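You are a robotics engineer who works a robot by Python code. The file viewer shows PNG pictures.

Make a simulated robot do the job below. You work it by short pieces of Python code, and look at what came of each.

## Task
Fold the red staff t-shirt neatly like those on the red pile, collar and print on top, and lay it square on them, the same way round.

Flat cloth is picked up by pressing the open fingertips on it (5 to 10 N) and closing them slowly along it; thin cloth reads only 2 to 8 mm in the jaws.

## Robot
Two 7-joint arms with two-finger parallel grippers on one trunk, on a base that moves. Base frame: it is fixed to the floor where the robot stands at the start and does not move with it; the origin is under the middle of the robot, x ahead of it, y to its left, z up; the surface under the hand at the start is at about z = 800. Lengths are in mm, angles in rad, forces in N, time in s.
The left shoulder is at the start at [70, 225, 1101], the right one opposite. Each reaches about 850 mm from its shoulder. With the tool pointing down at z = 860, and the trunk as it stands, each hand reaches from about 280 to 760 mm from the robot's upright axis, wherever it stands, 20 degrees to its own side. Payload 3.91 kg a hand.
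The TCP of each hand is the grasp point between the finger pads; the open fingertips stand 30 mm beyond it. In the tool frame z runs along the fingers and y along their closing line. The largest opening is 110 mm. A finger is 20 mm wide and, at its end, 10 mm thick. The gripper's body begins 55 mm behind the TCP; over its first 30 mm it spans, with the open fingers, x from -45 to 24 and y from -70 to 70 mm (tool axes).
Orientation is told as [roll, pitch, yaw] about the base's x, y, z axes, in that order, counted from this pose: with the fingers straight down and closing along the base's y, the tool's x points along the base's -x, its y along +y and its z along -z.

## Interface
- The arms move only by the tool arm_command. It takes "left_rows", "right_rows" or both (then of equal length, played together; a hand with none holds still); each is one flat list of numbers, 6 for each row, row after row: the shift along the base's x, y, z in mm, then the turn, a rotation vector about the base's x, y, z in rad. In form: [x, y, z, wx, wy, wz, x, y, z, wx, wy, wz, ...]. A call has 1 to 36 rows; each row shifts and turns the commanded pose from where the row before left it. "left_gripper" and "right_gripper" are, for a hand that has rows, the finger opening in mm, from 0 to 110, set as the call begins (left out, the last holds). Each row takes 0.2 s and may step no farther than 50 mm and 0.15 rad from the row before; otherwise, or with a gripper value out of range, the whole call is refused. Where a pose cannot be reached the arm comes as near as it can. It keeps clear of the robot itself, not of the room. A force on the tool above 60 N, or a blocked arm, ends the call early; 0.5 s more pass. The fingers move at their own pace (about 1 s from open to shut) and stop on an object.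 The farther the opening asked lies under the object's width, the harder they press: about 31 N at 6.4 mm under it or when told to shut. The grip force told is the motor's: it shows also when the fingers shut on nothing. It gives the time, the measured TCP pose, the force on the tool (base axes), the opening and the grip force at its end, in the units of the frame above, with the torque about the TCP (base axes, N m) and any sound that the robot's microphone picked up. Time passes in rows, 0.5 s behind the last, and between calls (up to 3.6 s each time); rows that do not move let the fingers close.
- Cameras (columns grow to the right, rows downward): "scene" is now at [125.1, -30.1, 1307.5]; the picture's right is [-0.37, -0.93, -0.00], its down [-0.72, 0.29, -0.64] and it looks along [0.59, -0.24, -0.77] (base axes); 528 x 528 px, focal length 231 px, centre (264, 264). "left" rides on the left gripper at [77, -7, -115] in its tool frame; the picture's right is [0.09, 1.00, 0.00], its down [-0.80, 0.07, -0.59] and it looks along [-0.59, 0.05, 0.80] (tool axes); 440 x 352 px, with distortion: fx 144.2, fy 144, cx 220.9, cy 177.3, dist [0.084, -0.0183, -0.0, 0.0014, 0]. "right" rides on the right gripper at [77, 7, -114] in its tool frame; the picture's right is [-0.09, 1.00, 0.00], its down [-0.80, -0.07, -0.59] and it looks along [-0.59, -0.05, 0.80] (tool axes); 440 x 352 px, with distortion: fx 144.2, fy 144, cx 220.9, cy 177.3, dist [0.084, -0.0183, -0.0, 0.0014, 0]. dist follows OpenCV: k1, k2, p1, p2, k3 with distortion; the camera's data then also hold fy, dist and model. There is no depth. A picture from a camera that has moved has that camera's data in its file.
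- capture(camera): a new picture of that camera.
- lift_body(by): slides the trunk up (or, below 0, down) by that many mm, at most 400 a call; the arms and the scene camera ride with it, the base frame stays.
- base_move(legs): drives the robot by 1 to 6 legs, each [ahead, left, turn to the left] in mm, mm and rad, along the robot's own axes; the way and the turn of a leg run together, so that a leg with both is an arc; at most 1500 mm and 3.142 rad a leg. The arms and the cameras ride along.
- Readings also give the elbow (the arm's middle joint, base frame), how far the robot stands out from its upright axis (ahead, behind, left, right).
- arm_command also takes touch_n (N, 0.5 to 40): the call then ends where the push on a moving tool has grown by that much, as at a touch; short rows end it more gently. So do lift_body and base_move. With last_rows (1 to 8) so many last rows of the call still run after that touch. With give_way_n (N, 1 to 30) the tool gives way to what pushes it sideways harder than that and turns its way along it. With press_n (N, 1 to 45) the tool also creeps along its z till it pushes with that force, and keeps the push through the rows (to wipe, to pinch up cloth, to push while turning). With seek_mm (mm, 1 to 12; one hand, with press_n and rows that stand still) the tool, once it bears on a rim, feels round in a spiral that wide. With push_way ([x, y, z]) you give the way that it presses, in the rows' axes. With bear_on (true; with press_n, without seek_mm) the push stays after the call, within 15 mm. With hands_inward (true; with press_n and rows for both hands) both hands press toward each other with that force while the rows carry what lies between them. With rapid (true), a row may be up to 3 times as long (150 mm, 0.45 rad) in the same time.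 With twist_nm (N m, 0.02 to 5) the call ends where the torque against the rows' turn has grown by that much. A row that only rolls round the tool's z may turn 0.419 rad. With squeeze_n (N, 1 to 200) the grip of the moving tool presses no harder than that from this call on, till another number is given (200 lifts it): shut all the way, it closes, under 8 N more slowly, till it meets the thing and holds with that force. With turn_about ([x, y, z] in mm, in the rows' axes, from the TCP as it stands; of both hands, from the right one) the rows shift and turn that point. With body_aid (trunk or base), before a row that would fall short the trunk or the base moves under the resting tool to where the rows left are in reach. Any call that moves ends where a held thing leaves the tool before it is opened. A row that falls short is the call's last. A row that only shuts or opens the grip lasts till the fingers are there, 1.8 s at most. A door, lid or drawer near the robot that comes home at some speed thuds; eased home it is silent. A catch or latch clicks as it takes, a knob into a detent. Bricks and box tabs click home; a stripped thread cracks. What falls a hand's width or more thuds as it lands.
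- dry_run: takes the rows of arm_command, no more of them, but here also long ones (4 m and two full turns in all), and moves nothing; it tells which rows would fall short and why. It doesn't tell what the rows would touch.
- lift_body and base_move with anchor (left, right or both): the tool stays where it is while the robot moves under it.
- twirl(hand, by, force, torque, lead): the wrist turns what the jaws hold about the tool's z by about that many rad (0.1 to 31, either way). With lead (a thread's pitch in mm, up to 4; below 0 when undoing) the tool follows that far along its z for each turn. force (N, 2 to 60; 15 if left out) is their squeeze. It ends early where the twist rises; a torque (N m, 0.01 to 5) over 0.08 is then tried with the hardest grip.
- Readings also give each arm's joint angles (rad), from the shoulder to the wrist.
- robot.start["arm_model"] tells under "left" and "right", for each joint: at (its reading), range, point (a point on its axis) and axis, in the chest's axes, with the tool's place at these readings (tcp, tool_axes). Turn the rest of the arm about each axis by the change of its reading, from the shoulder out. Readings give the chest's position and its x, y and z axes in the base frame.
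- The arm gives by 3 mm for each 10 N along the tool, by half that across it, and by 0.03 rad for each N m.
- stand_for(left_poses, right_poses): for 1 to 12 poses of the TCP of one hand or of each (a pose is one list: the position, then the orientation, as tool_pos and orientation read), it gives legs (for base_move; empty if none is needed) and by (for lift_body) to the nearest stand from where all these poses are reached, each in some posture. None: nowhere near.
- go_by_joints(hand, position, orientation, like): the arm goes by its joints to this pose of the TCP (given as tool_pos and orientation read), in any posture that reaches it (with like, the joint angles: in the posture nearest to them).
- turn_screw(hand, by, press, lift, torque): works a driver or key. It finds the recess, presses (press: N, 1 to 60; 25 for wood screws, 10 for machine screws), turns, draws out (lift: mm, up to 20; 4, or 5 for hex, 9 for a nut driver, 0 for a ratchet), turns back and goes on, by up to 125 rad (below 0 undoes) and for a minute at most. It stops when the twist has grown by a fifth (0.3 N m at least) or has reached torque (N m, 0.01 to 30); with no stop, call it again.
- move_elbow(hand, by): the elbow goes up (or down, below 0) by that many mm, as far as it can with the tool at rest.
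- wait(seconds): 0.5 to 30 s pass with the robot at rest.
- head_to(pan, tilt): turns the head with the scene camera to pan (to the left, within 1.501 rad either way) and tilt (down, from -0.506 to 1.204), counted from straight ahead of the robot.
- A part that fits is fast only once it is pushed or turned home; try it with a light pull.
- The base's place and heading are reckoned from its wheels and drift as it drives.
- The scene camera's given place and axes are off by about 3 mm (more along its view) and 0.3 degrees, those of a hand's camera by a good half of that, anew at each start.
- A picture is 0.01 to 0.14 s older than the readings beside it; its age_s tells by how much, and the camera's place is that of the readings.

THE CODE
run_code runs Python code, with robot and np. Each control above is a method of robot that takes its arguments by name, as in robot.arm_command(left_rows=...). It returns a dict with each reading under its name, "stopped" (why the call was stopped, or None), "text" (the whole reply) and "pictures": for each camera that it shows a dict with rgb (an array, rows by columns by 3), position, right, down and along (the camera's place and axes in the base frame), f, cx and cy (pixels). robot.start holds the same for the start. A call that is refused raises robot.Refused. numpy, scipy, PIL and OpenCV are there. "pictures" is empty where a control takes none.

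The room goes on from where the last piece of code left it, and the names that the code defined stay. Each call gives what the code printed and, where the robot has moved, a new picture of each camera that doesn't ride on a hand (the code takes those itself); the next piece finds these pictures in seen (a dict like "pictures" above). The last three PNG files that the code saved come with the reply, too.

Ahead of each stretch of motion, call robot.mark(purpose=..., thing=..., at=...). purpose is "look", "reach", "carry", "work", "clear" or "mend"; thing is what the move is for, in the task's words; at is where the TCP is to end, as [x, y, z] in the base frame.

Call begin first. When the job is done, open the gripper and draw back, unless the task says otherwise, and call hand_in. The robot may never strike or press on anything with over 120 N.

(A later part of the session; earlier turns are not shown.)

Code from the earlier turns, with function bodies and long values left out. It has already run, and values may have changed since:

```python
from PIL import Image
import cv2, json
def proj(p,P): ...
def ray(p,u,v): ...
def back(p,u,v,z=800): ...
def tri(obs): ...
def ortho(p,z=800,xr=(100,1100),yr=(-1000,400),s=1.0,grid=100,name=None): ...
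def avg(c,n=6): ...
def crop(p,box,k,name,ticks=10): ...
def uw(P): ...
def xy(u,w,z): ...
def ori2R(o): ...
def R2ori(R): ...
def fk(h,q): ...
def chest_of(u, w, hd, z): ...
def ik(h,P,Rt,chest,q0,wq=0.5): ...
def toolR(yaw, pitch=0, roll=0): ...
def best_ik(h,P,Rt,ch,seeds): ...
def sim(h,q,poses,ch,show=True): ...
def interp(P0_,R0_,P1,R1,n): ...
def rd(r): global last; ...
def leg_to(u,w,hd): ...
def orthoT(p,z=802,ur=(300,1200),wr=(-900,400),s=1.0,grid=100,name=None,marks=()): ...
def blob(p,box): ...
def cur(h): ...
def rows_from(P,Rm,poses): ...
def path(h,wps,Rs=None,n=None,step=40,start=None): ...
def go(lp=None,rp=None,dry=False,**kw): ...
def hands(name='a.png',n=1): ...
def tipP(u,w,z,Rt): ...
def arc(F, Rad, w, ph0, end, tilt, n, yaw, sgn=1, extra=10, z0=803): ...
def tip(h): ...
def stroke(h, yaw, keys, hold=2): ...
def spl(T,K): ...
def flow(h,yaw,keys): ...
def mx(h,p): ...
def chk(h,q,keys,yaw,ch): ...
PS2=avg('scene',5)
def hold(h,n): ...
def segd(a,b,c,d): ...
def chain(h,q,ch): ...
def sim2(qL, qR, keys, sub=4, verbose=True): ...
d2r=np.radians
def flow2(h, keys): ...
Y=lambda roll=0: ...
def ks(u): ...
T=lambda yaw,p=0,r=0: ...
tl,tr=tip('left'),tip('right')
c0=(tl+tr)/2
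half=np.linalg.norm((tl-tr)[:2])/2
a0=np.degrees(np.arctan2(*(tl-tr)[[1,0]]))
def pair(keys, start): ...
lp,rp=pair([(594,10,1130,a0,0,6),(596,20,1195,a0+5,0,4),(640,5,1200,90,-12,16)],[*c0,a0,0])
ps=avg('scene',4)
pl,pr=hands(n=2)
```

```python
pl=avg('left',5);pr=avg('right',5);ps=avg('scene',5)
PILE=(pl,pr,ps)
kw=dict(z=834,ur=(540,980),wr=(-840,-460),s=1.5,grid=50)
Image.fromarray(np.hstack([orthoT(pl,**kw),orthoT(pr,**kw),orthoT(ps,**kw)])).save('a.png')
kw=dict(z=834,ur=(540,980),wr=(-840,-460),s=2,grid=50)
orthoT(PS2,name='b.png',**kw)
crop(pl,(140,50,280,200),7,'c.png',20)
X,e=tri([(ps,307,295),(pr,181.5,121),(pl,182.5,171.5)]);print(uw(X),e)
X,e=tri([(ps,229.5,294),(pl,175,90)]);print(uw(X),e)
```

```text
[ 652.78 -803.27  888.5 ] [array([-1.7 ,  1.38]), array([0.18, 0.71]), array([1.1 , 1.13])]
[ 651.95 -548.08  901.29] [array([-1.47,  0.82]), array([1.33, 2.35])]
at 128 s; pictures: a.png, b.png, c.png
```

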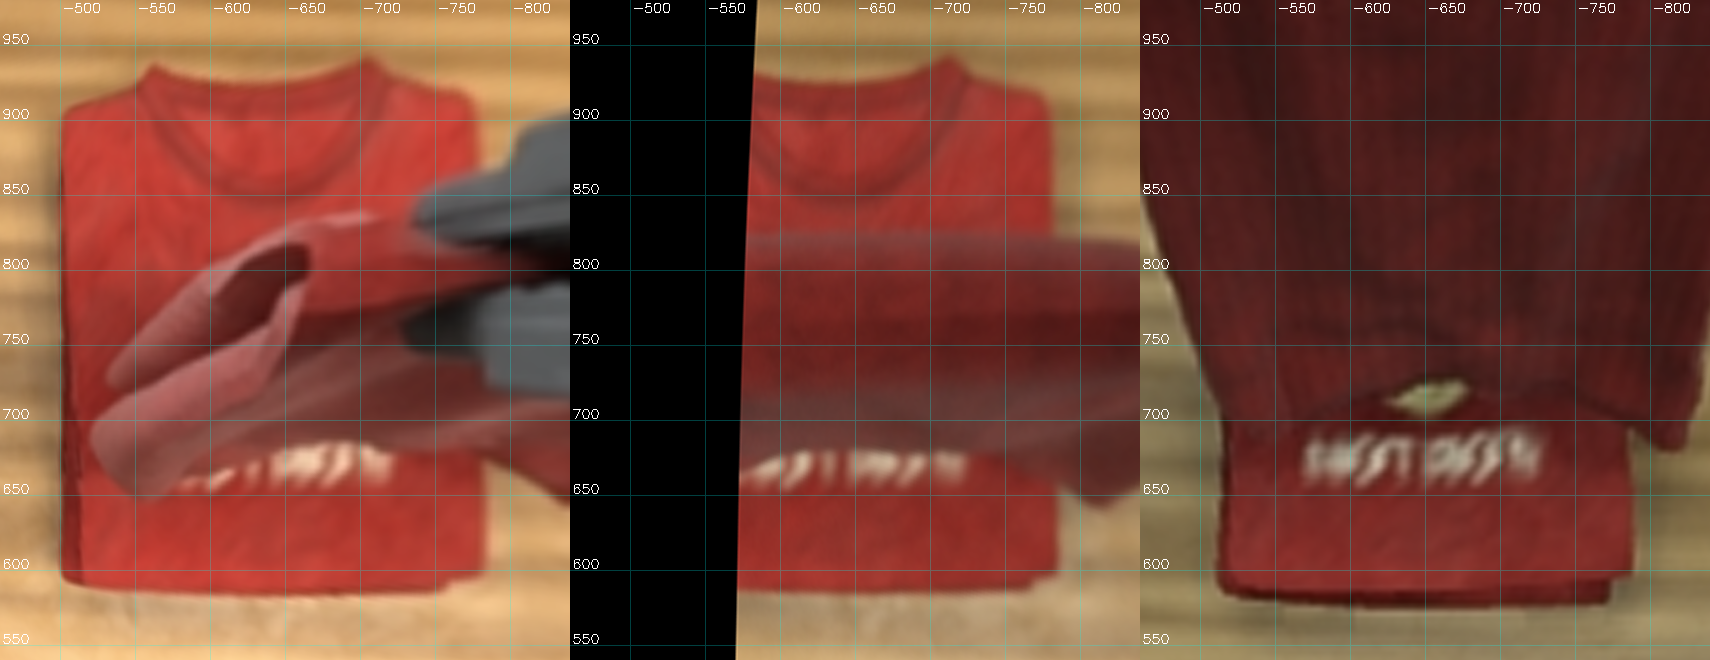

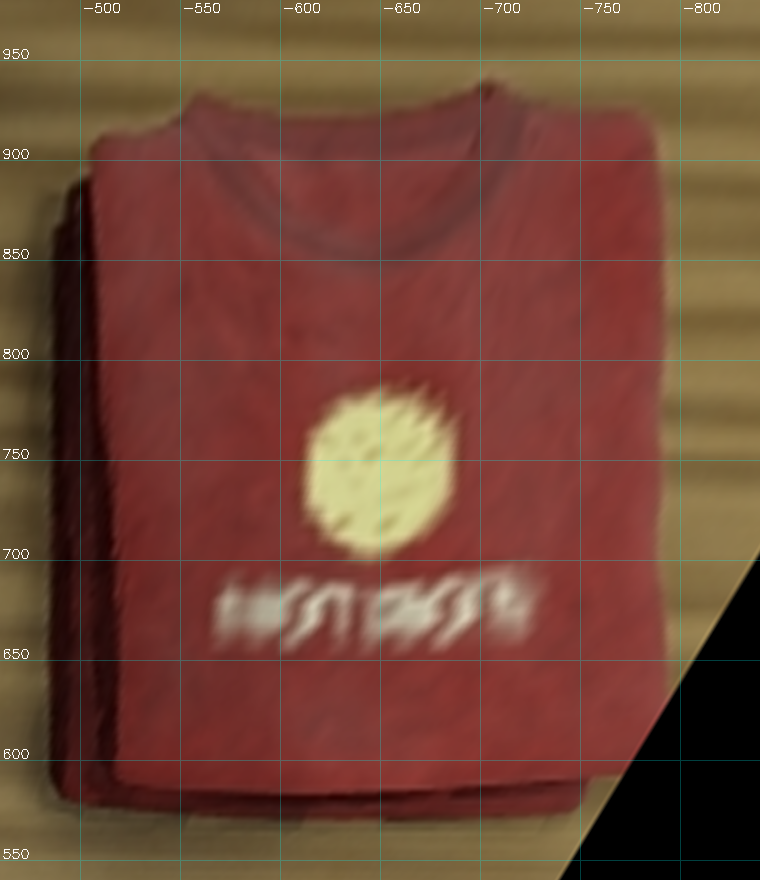

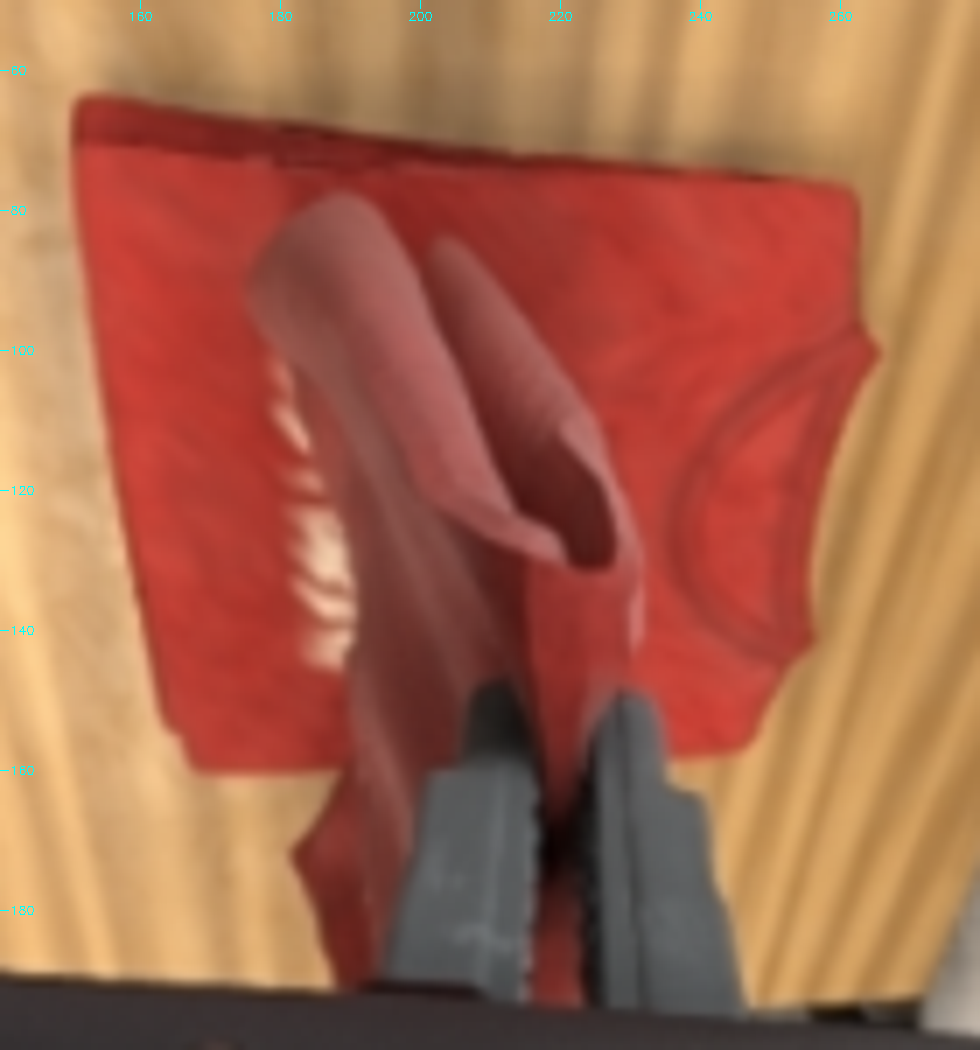

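```python
def pstate():
    tl,tr=tip('left'),tip('right'); c=(tl+tr)/2
    zt=uw(cur('left')[1][:,2]); return [*c,np.degrees(np.arctan2(*(tl-tr)[[1,0]])),np.degrees(np.arctan2(-zt[0],-zt[2]))]
print(pstate())
K1=[(900,-644,1197,91,-30,8),(985,-639,1165,91.3,-36,4),(985,-639,1127,91.3,-36,3),(900,-640,1118,91.3,-33,5),(820,-642,1070,91.3,-33,5)]
K2=[(740,-644,985,91.3,-38,6),(680,-645,918,91.3,-44,5),(632,-646,868,91.3,-50,5)]
lp,rp=pair(K1+K2,pstate()); print(len(lp),mx('left',lp))
a={'left_rows':rows_from(*cur('left'),lp),'right_rows':rows_from(*cur('right'),rp)}
lp2,rp2=lp[::2],rp[::2]; go(lp2,rp2,dry=True)
lp,rp=pair(K1,pstate()); go(lp,rp,dry=True)
```

```text
[np.float64(705.6915350198885), np.float64(-666.4291484231065), np.float64(1200.9528774472847), np.float64(90.11119857292616), np.float64(-11.917502967195702)]
41 (np.float64(28.3), np.float64(0.048))
every row is in reach
every row is in reach
at 128 s; pictures: scene
```

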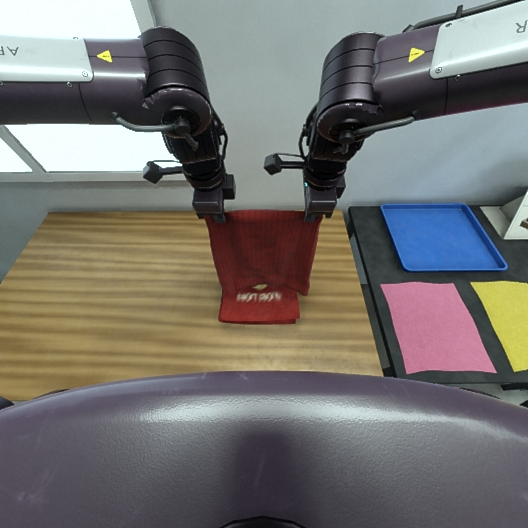

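```python
K1=[(900,-644,1197,91,-30,9),(975,-639,1168,91.3,-36,5),(975,-639,1128,91.3,-36,4),(900,-640,1118,91.3,-33,5),(820,-642,1070,91.3,-33,6)]
lp,rp=pair(K1,pstate())
r=go(lp,rp)
pl,pr=hands(n=2)
ps=avg('scene',4)
crop(ps,(170,170,360,360),5,'c.png',20)
```

```text
left: uw [ 800.2 -540.9 1095.4] ori [0.578, -0.012, -1.73] F [1.0, -0.3, 0.2] gap 6.7 gf 30.7 q [1.808, 0.515, -2.119, 1.712, -0.887, -0.391, 1.164]
right: uw [ 805.5 -741.4 1095.5] ori [0.578, -0.012, -1.731] F [2.4, -1.0, 0.7] gap 6.8 gf 31.0 q [1.838, 0.33, -2.162, 1.634, -0.892, -0.337, -1.885]
base uw [ 205.5 -664.6] hd 0.2 chest z 1396.4 t 134.3 stopped None
at 135 s; pictures: scene, a.png, c.png
```

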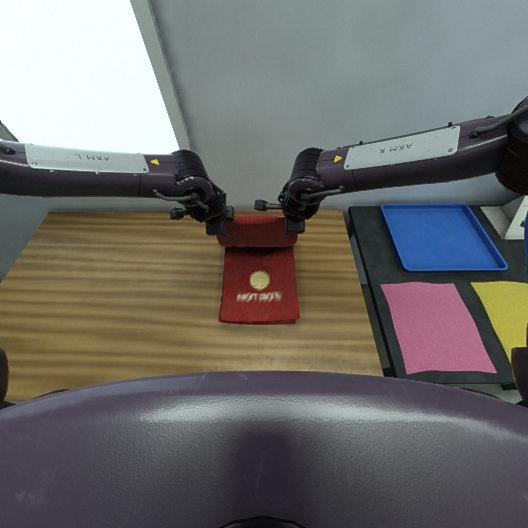

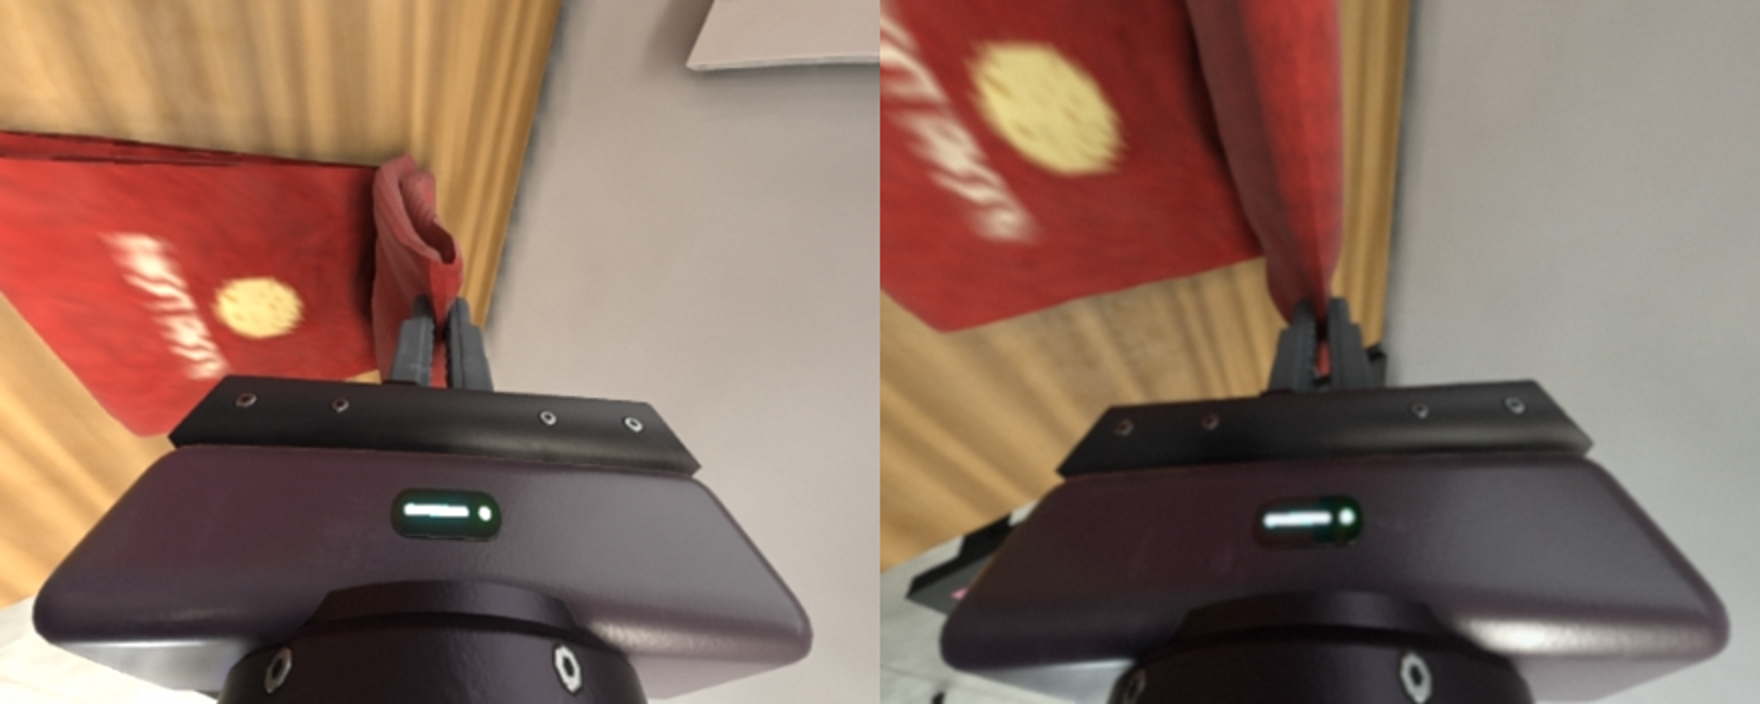

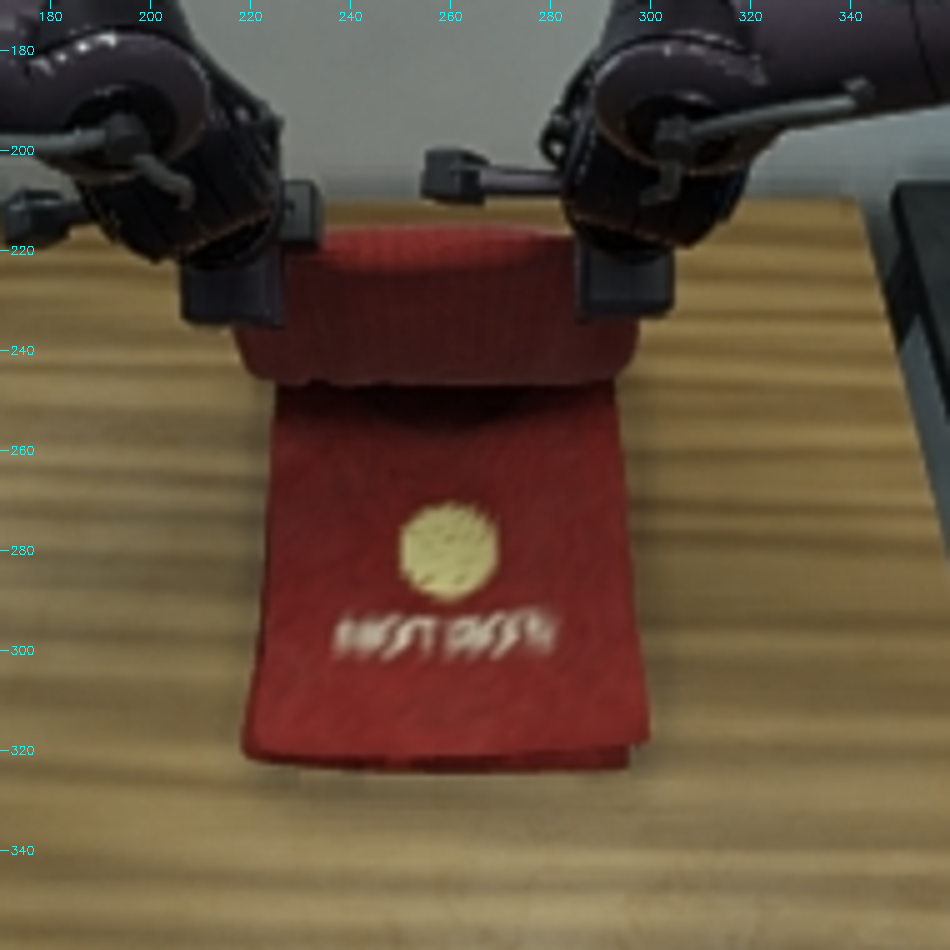

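```python
K2=[(740,-644,985,91.3,-38,7),(680,-645,918,91.3,-44,5),(648,-646,882,91.3,-48,4)]
lp,rp=pair(K2,pstate())
r=go(lp,rp)
pl,pr=hands(n=3)
ps=avg('scene',4)
crop(ps,(190,210,330,340),7,'c.png',20)
kw=dict(z=850,ur=(540,1020),wr=(-840,-460),s=1.5,grid=50)
Image.fromarray(np.hstack([orthoT(pl,**kw),orthoT(pr,**kw),orthoT(ps,**kw)])).save('b.png')
```

```text
left: uw [ 624.6 -546.3  902. ] ori [0.834, -0.019, -1.735] F [0.5, 0.9, 0.5] gap 6.7 gf 30.8 q [1.333, 0.401, -2.569, 1.848, 0.105, -1.216, 0.808]
right: uw [ 628.  -745.6  901.7] ori [0.836, -0.018, -1.735] F [-0.8, 0.5, 1.0] gap 6.7 gf 31.0 q [1.344, 0.202, -2.475, 1.775, -0.492, -1.22, -1.799]
base uw [ 205.5 -664.6] hd 0.2 chest z 1397.1 t 138.7 stopped None
at 140 s; pictures: scene, a.png, c.png, b.png
```

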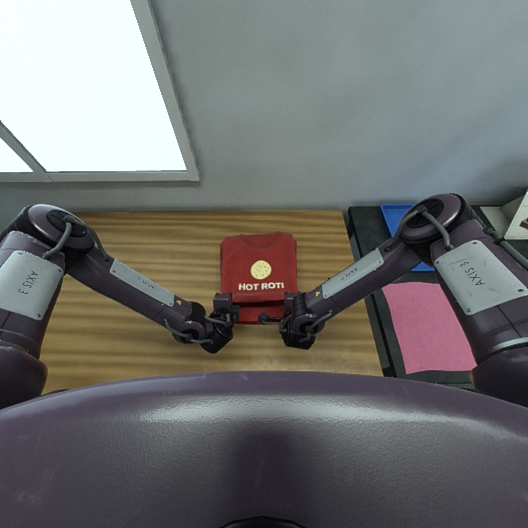

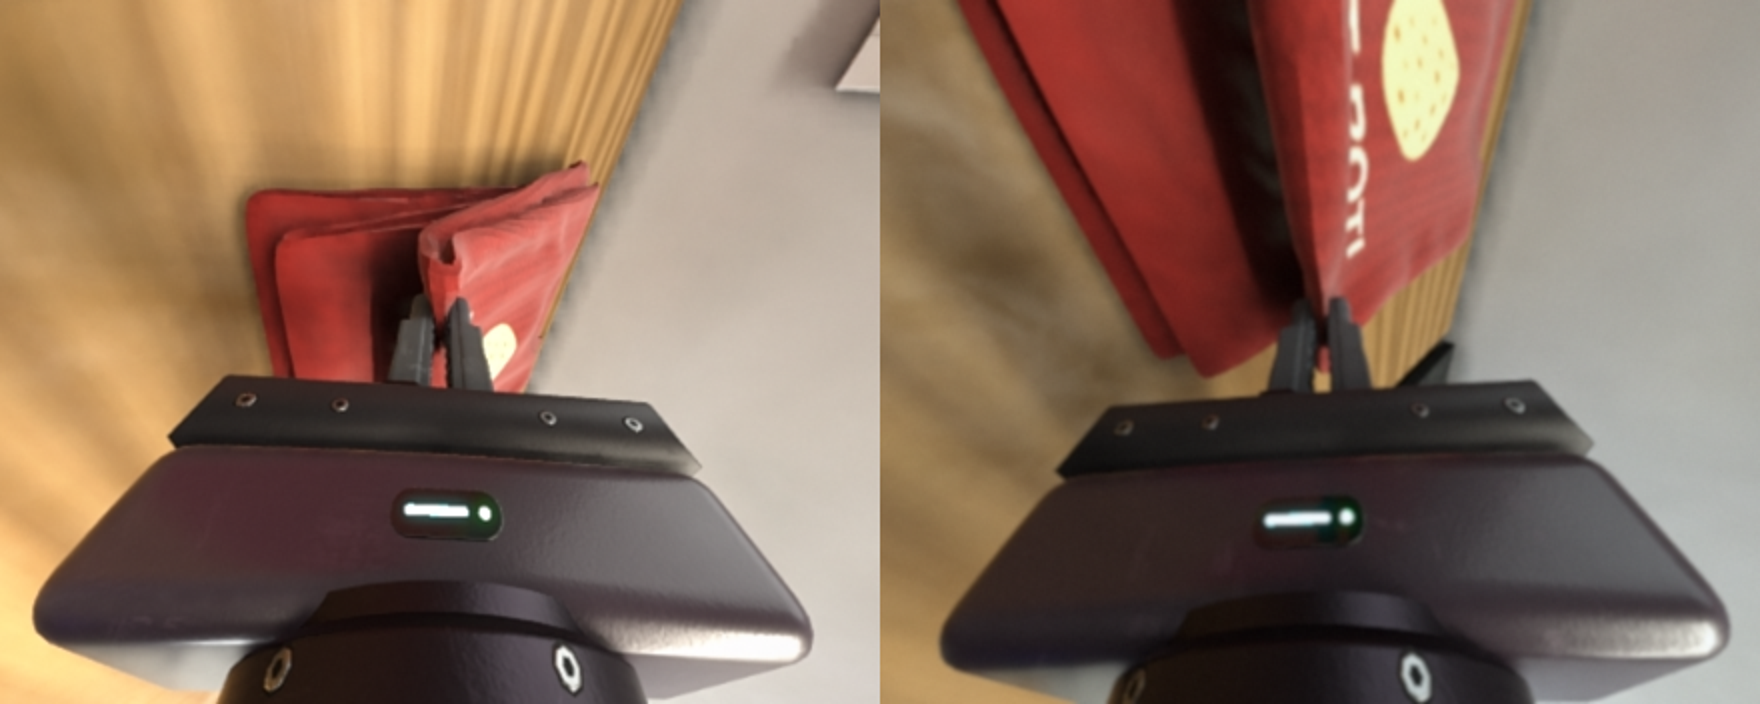

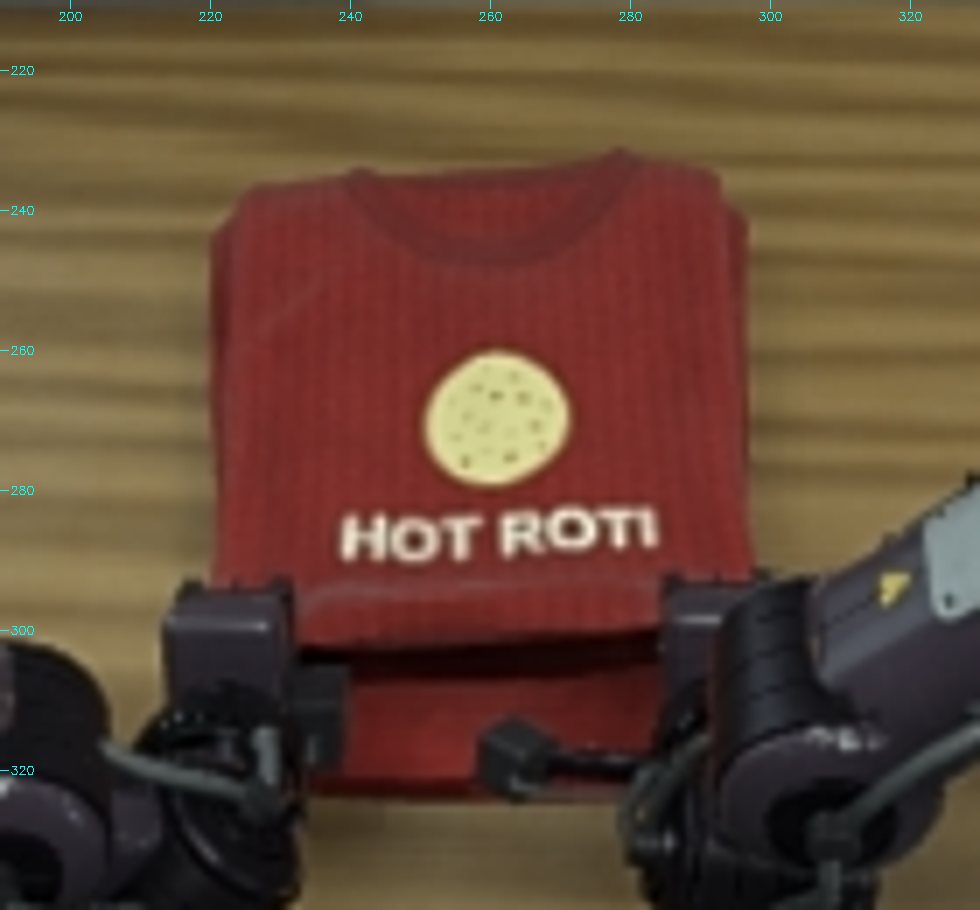

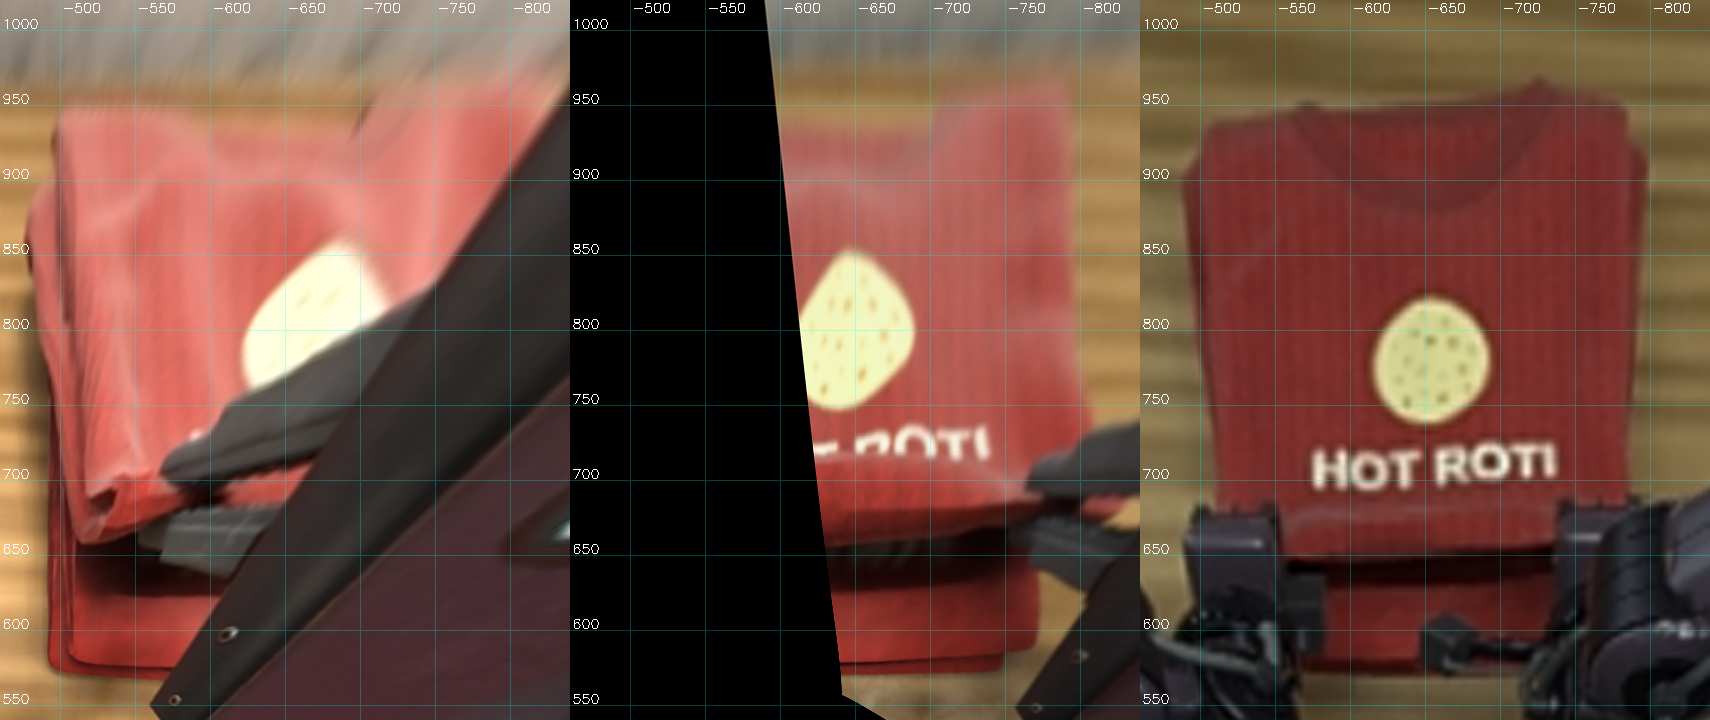

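```python
lp,rp=pair([(612,-646,856,90.0,-48,6)],pstate())
t=go(lp,rp,dry=True)
if 'every row' in t:
    r=go(lp,rp)
pl,pr=hands(n=3)
ps=avg('scene',4)
kw=dict(z=855,ur=(540,1020),wr=(-840,-460),s=1.5,grid=50)
Image.fromarray(np.hstack([orthoT(pl,**kw),orthoT(pr,**kw),orthoT(ps,**kw)])).save('b.png')
```

```text
every row is in reach
left: uw [ 589.4 -545.3  876.7] ori [0.841, 0.0, -1.749] F [0.9, 0.0, 0.5] gap 6.7 gf 30.9 q [1.119, 0.44, -2.576, 1.78, 0.667, -1.236, 0.253]
right: uw [ 589.6 -745.9  876.7] ori [0.838, 0.0, -1.745] F [1.6, -0.1, 0.7] gap 6.8 gf 31.6 q [1.257, 0.159, -2.527, 1.756, -0.443, -1.3, -1.765]
base uw [ 205.5 -664.6] hd 0.2 chest z 1397.1 t 145.1 stopped None
at 145 s; pictures: scene, a.png, b.png
```

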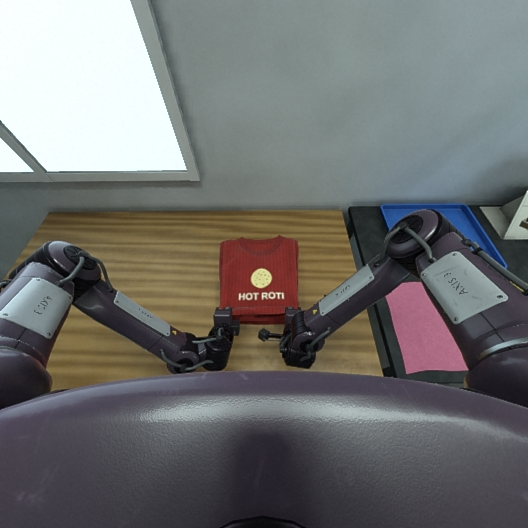

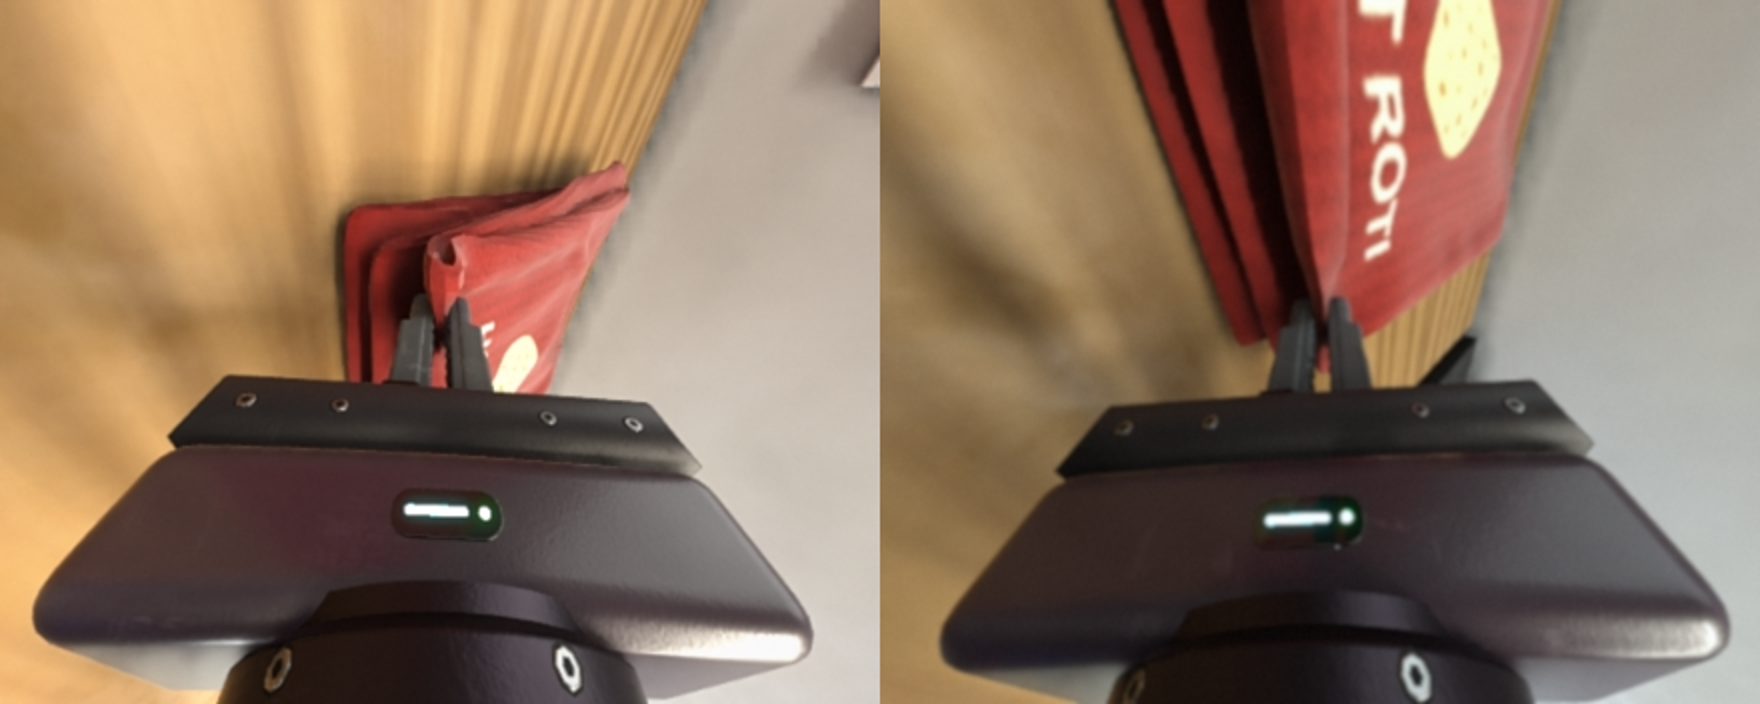

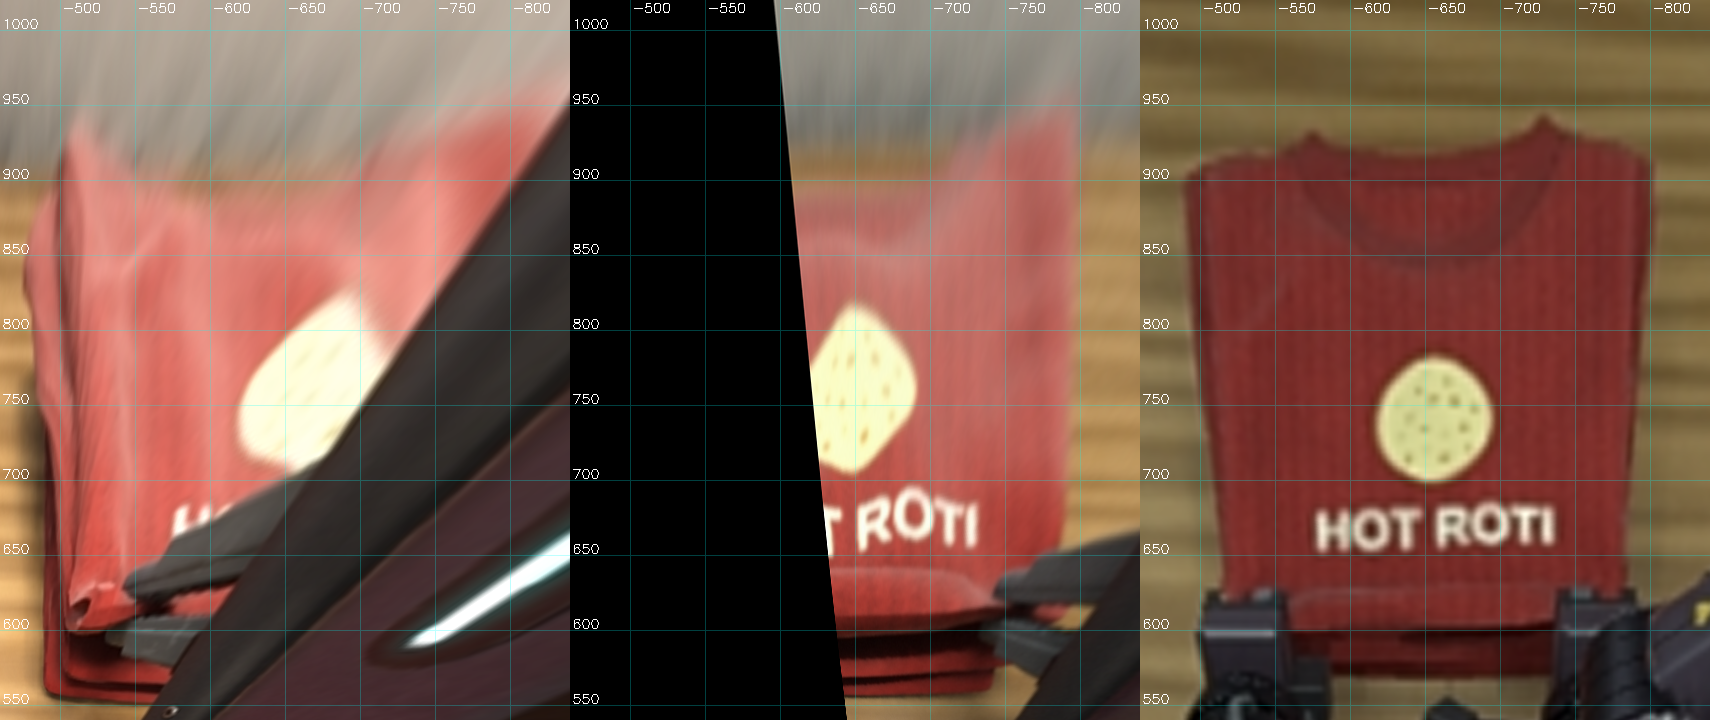

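```python
lp=hold('left',2)+flow2('left',[(578,-546,874,270,-42,0,4),(550,-520,925,270,-28,0,4),(560,-440,1000,270,-12,0,5)])
rp=hold('right',2)+flow2('right',[(578,-746,874,270,-42,0,4),(550,-770,925,270,-28,0,4),(560,-860,1000,270,-12,0,5)])
print(mx('left',lp),mx('right',rp))
t=go(lp,rp,dry=True)
if 'every row' in t:
    robot.mark(purpose='clear',thing='folded red t-shirt on the red pile',at=lp[-1][0].tolist())
    r=go(lp,rp,left_gripper=28,right_gripper=28)
pl,pr=hands(n=3)
ps=avg('scene',5)
crop(ps,(190,210,330,340),7,'c.png',20)
kw=dict(z=855,ur=(540,1020),wr=(-840,-460),s=1.5,grid=50)
Image.fromarray(np.hstack([orthoT(pl,**kw),orthoT(pr,**kw),orthoT(ps,**kw)])).save('b.png')
```

```text
(np.float64(26.1), np.float64(0.069)) (np.float64(28.1), np.float64(0.069))
every row is in reach
left: uw [ 554.5 -440.7 1028.4] ori [0.208, 0.002, -1.745] F [-1.1, -0.3, 1.0] gap 27.7 gf 0.1 q [0.812, 1.14, -1.182, 2.269, -1.395, -0.611, 0.995]
right: uw [ 553.8 -860.  1029.3] ori [0.206, -0.002, -1.752] F [-0.4, 0.5, -0.1] gap 27.7 gf 0.1 q [1.363, 1.019, -1.796, 2.285, -1.255, -0.543, -1.932]
base uw [ 205.5 -664.6] hd 0.2 chest z 1397.4 t 149.8 stopped None
at 150 s; pictures: scene, a.png, c.png, b.png
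```

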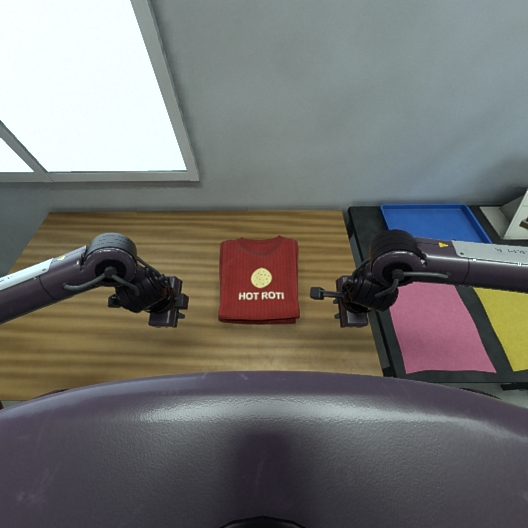

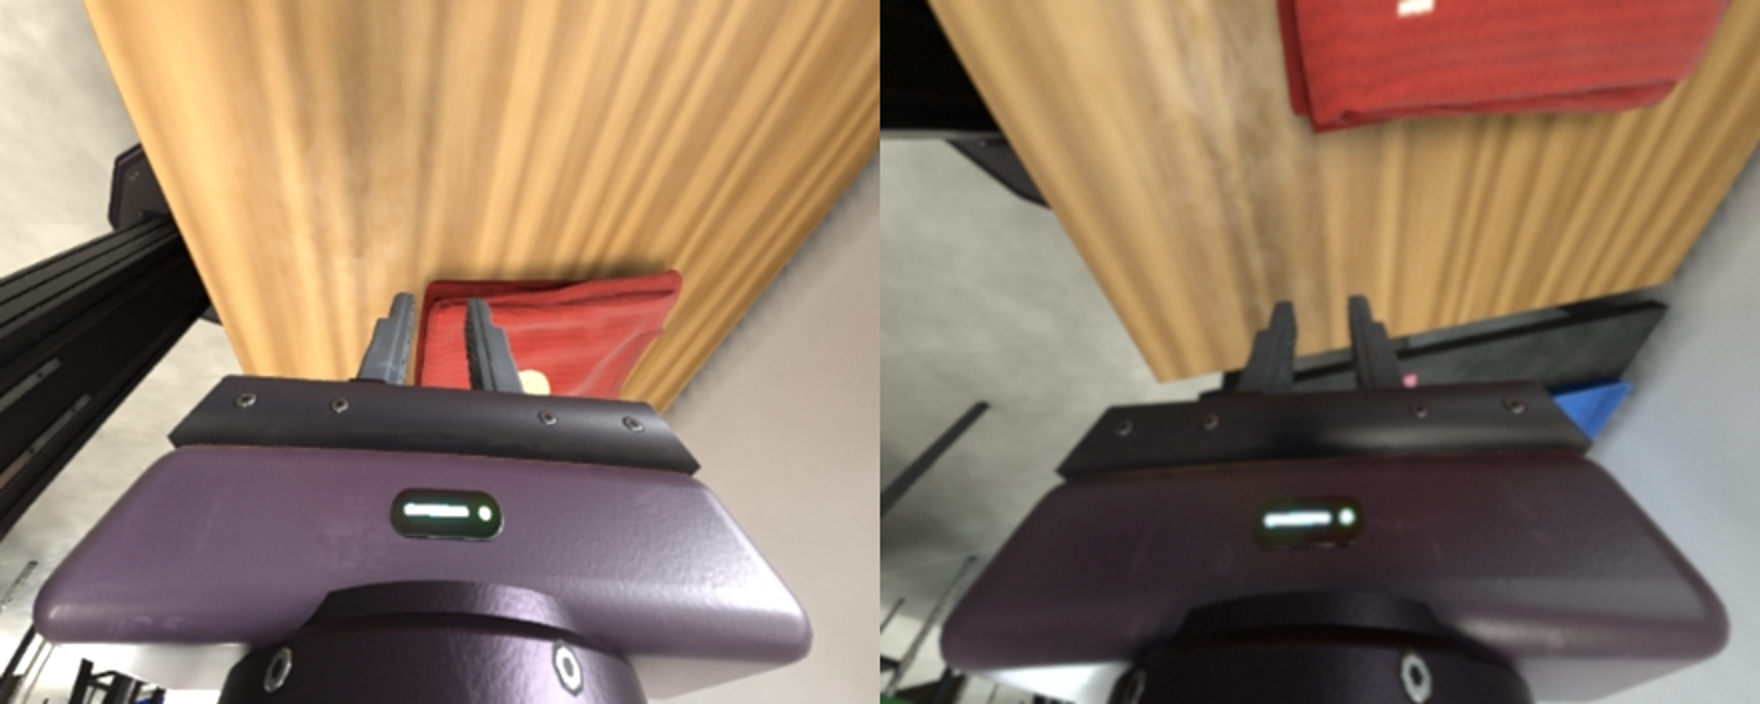

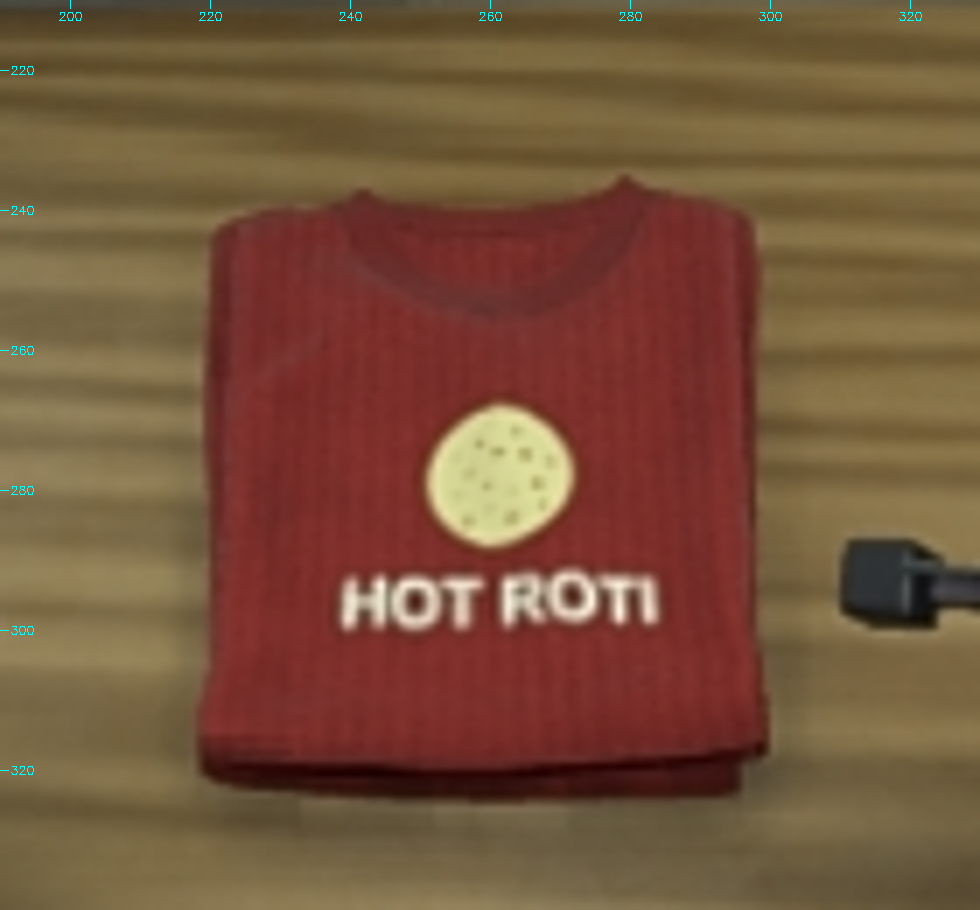

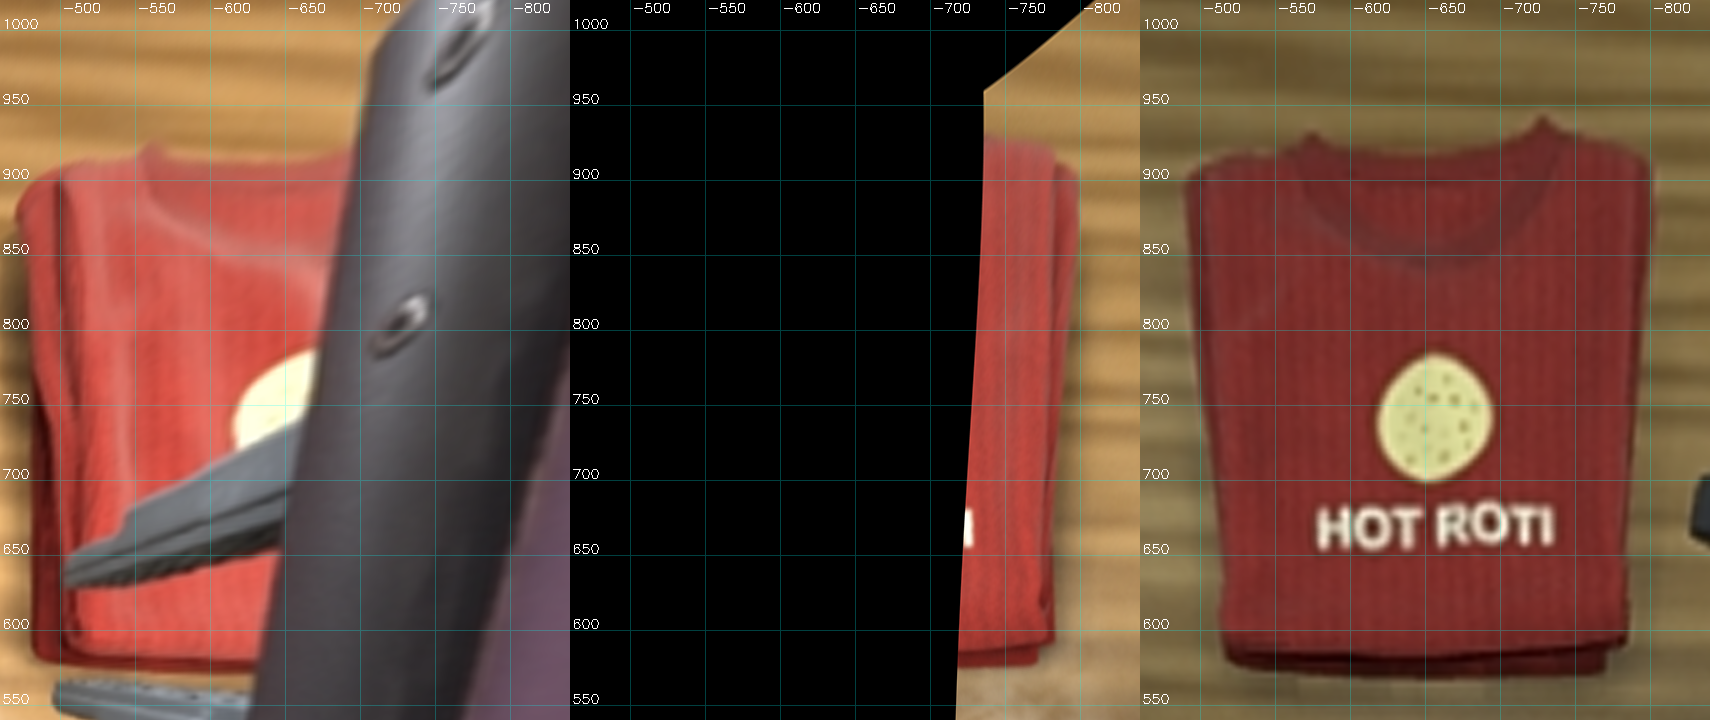

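```python
pl=avg('left',6);pr=avg('right',6);ps=avg('scene',8)
crop(pl,(200,120,360,205),8,'a.png',20);crop(pr,(190,0,440,80),6,'b.png',20)
im=orthoT(ps,z=855,ur=(540,980),wr=(-840,-460),s=2.4,grid=50)
pile=np.array([(590,-513),(588,-640),(596,-785),(918,-777),(928,-725),(942,-706),(924,-635),(937,-562),(920,-548),(908,-503),(590,-513)],float)
pile[:,1]-=4
for a,b in zip(pile[:-1],pile[1:]): cv2.line(im,(int((-460-a[1])*2.4),int((980-a[0])*2.4)),(int((-460-b[1])*2.4),int((980-b[0])*2.4)),(255,255,0),1)
Image.fromarray(im).save('c.png')
print('L hem',uw(tri([(pl,339.5,137),(ps,220.3,245)])[0]).round(),'L neck',uw(tri([(pl,332,166),(ps,241.7,237)])[0]).round())
print('R hem',uw(tri([(pr,405,40),(ps,298,243)])[0]).round(),'R fold',uw(tri([(pr,218,64),(ps,299.5,317)])[0]).round())
```

```text
L hem [ 909. -483.  837.] L neck [ 947. -571.  839.]
R hem [ 859. -788.  906.] R fold [ 591. -781.  866.]
at 150 s; pictures: a.png, b.png, c.png
```

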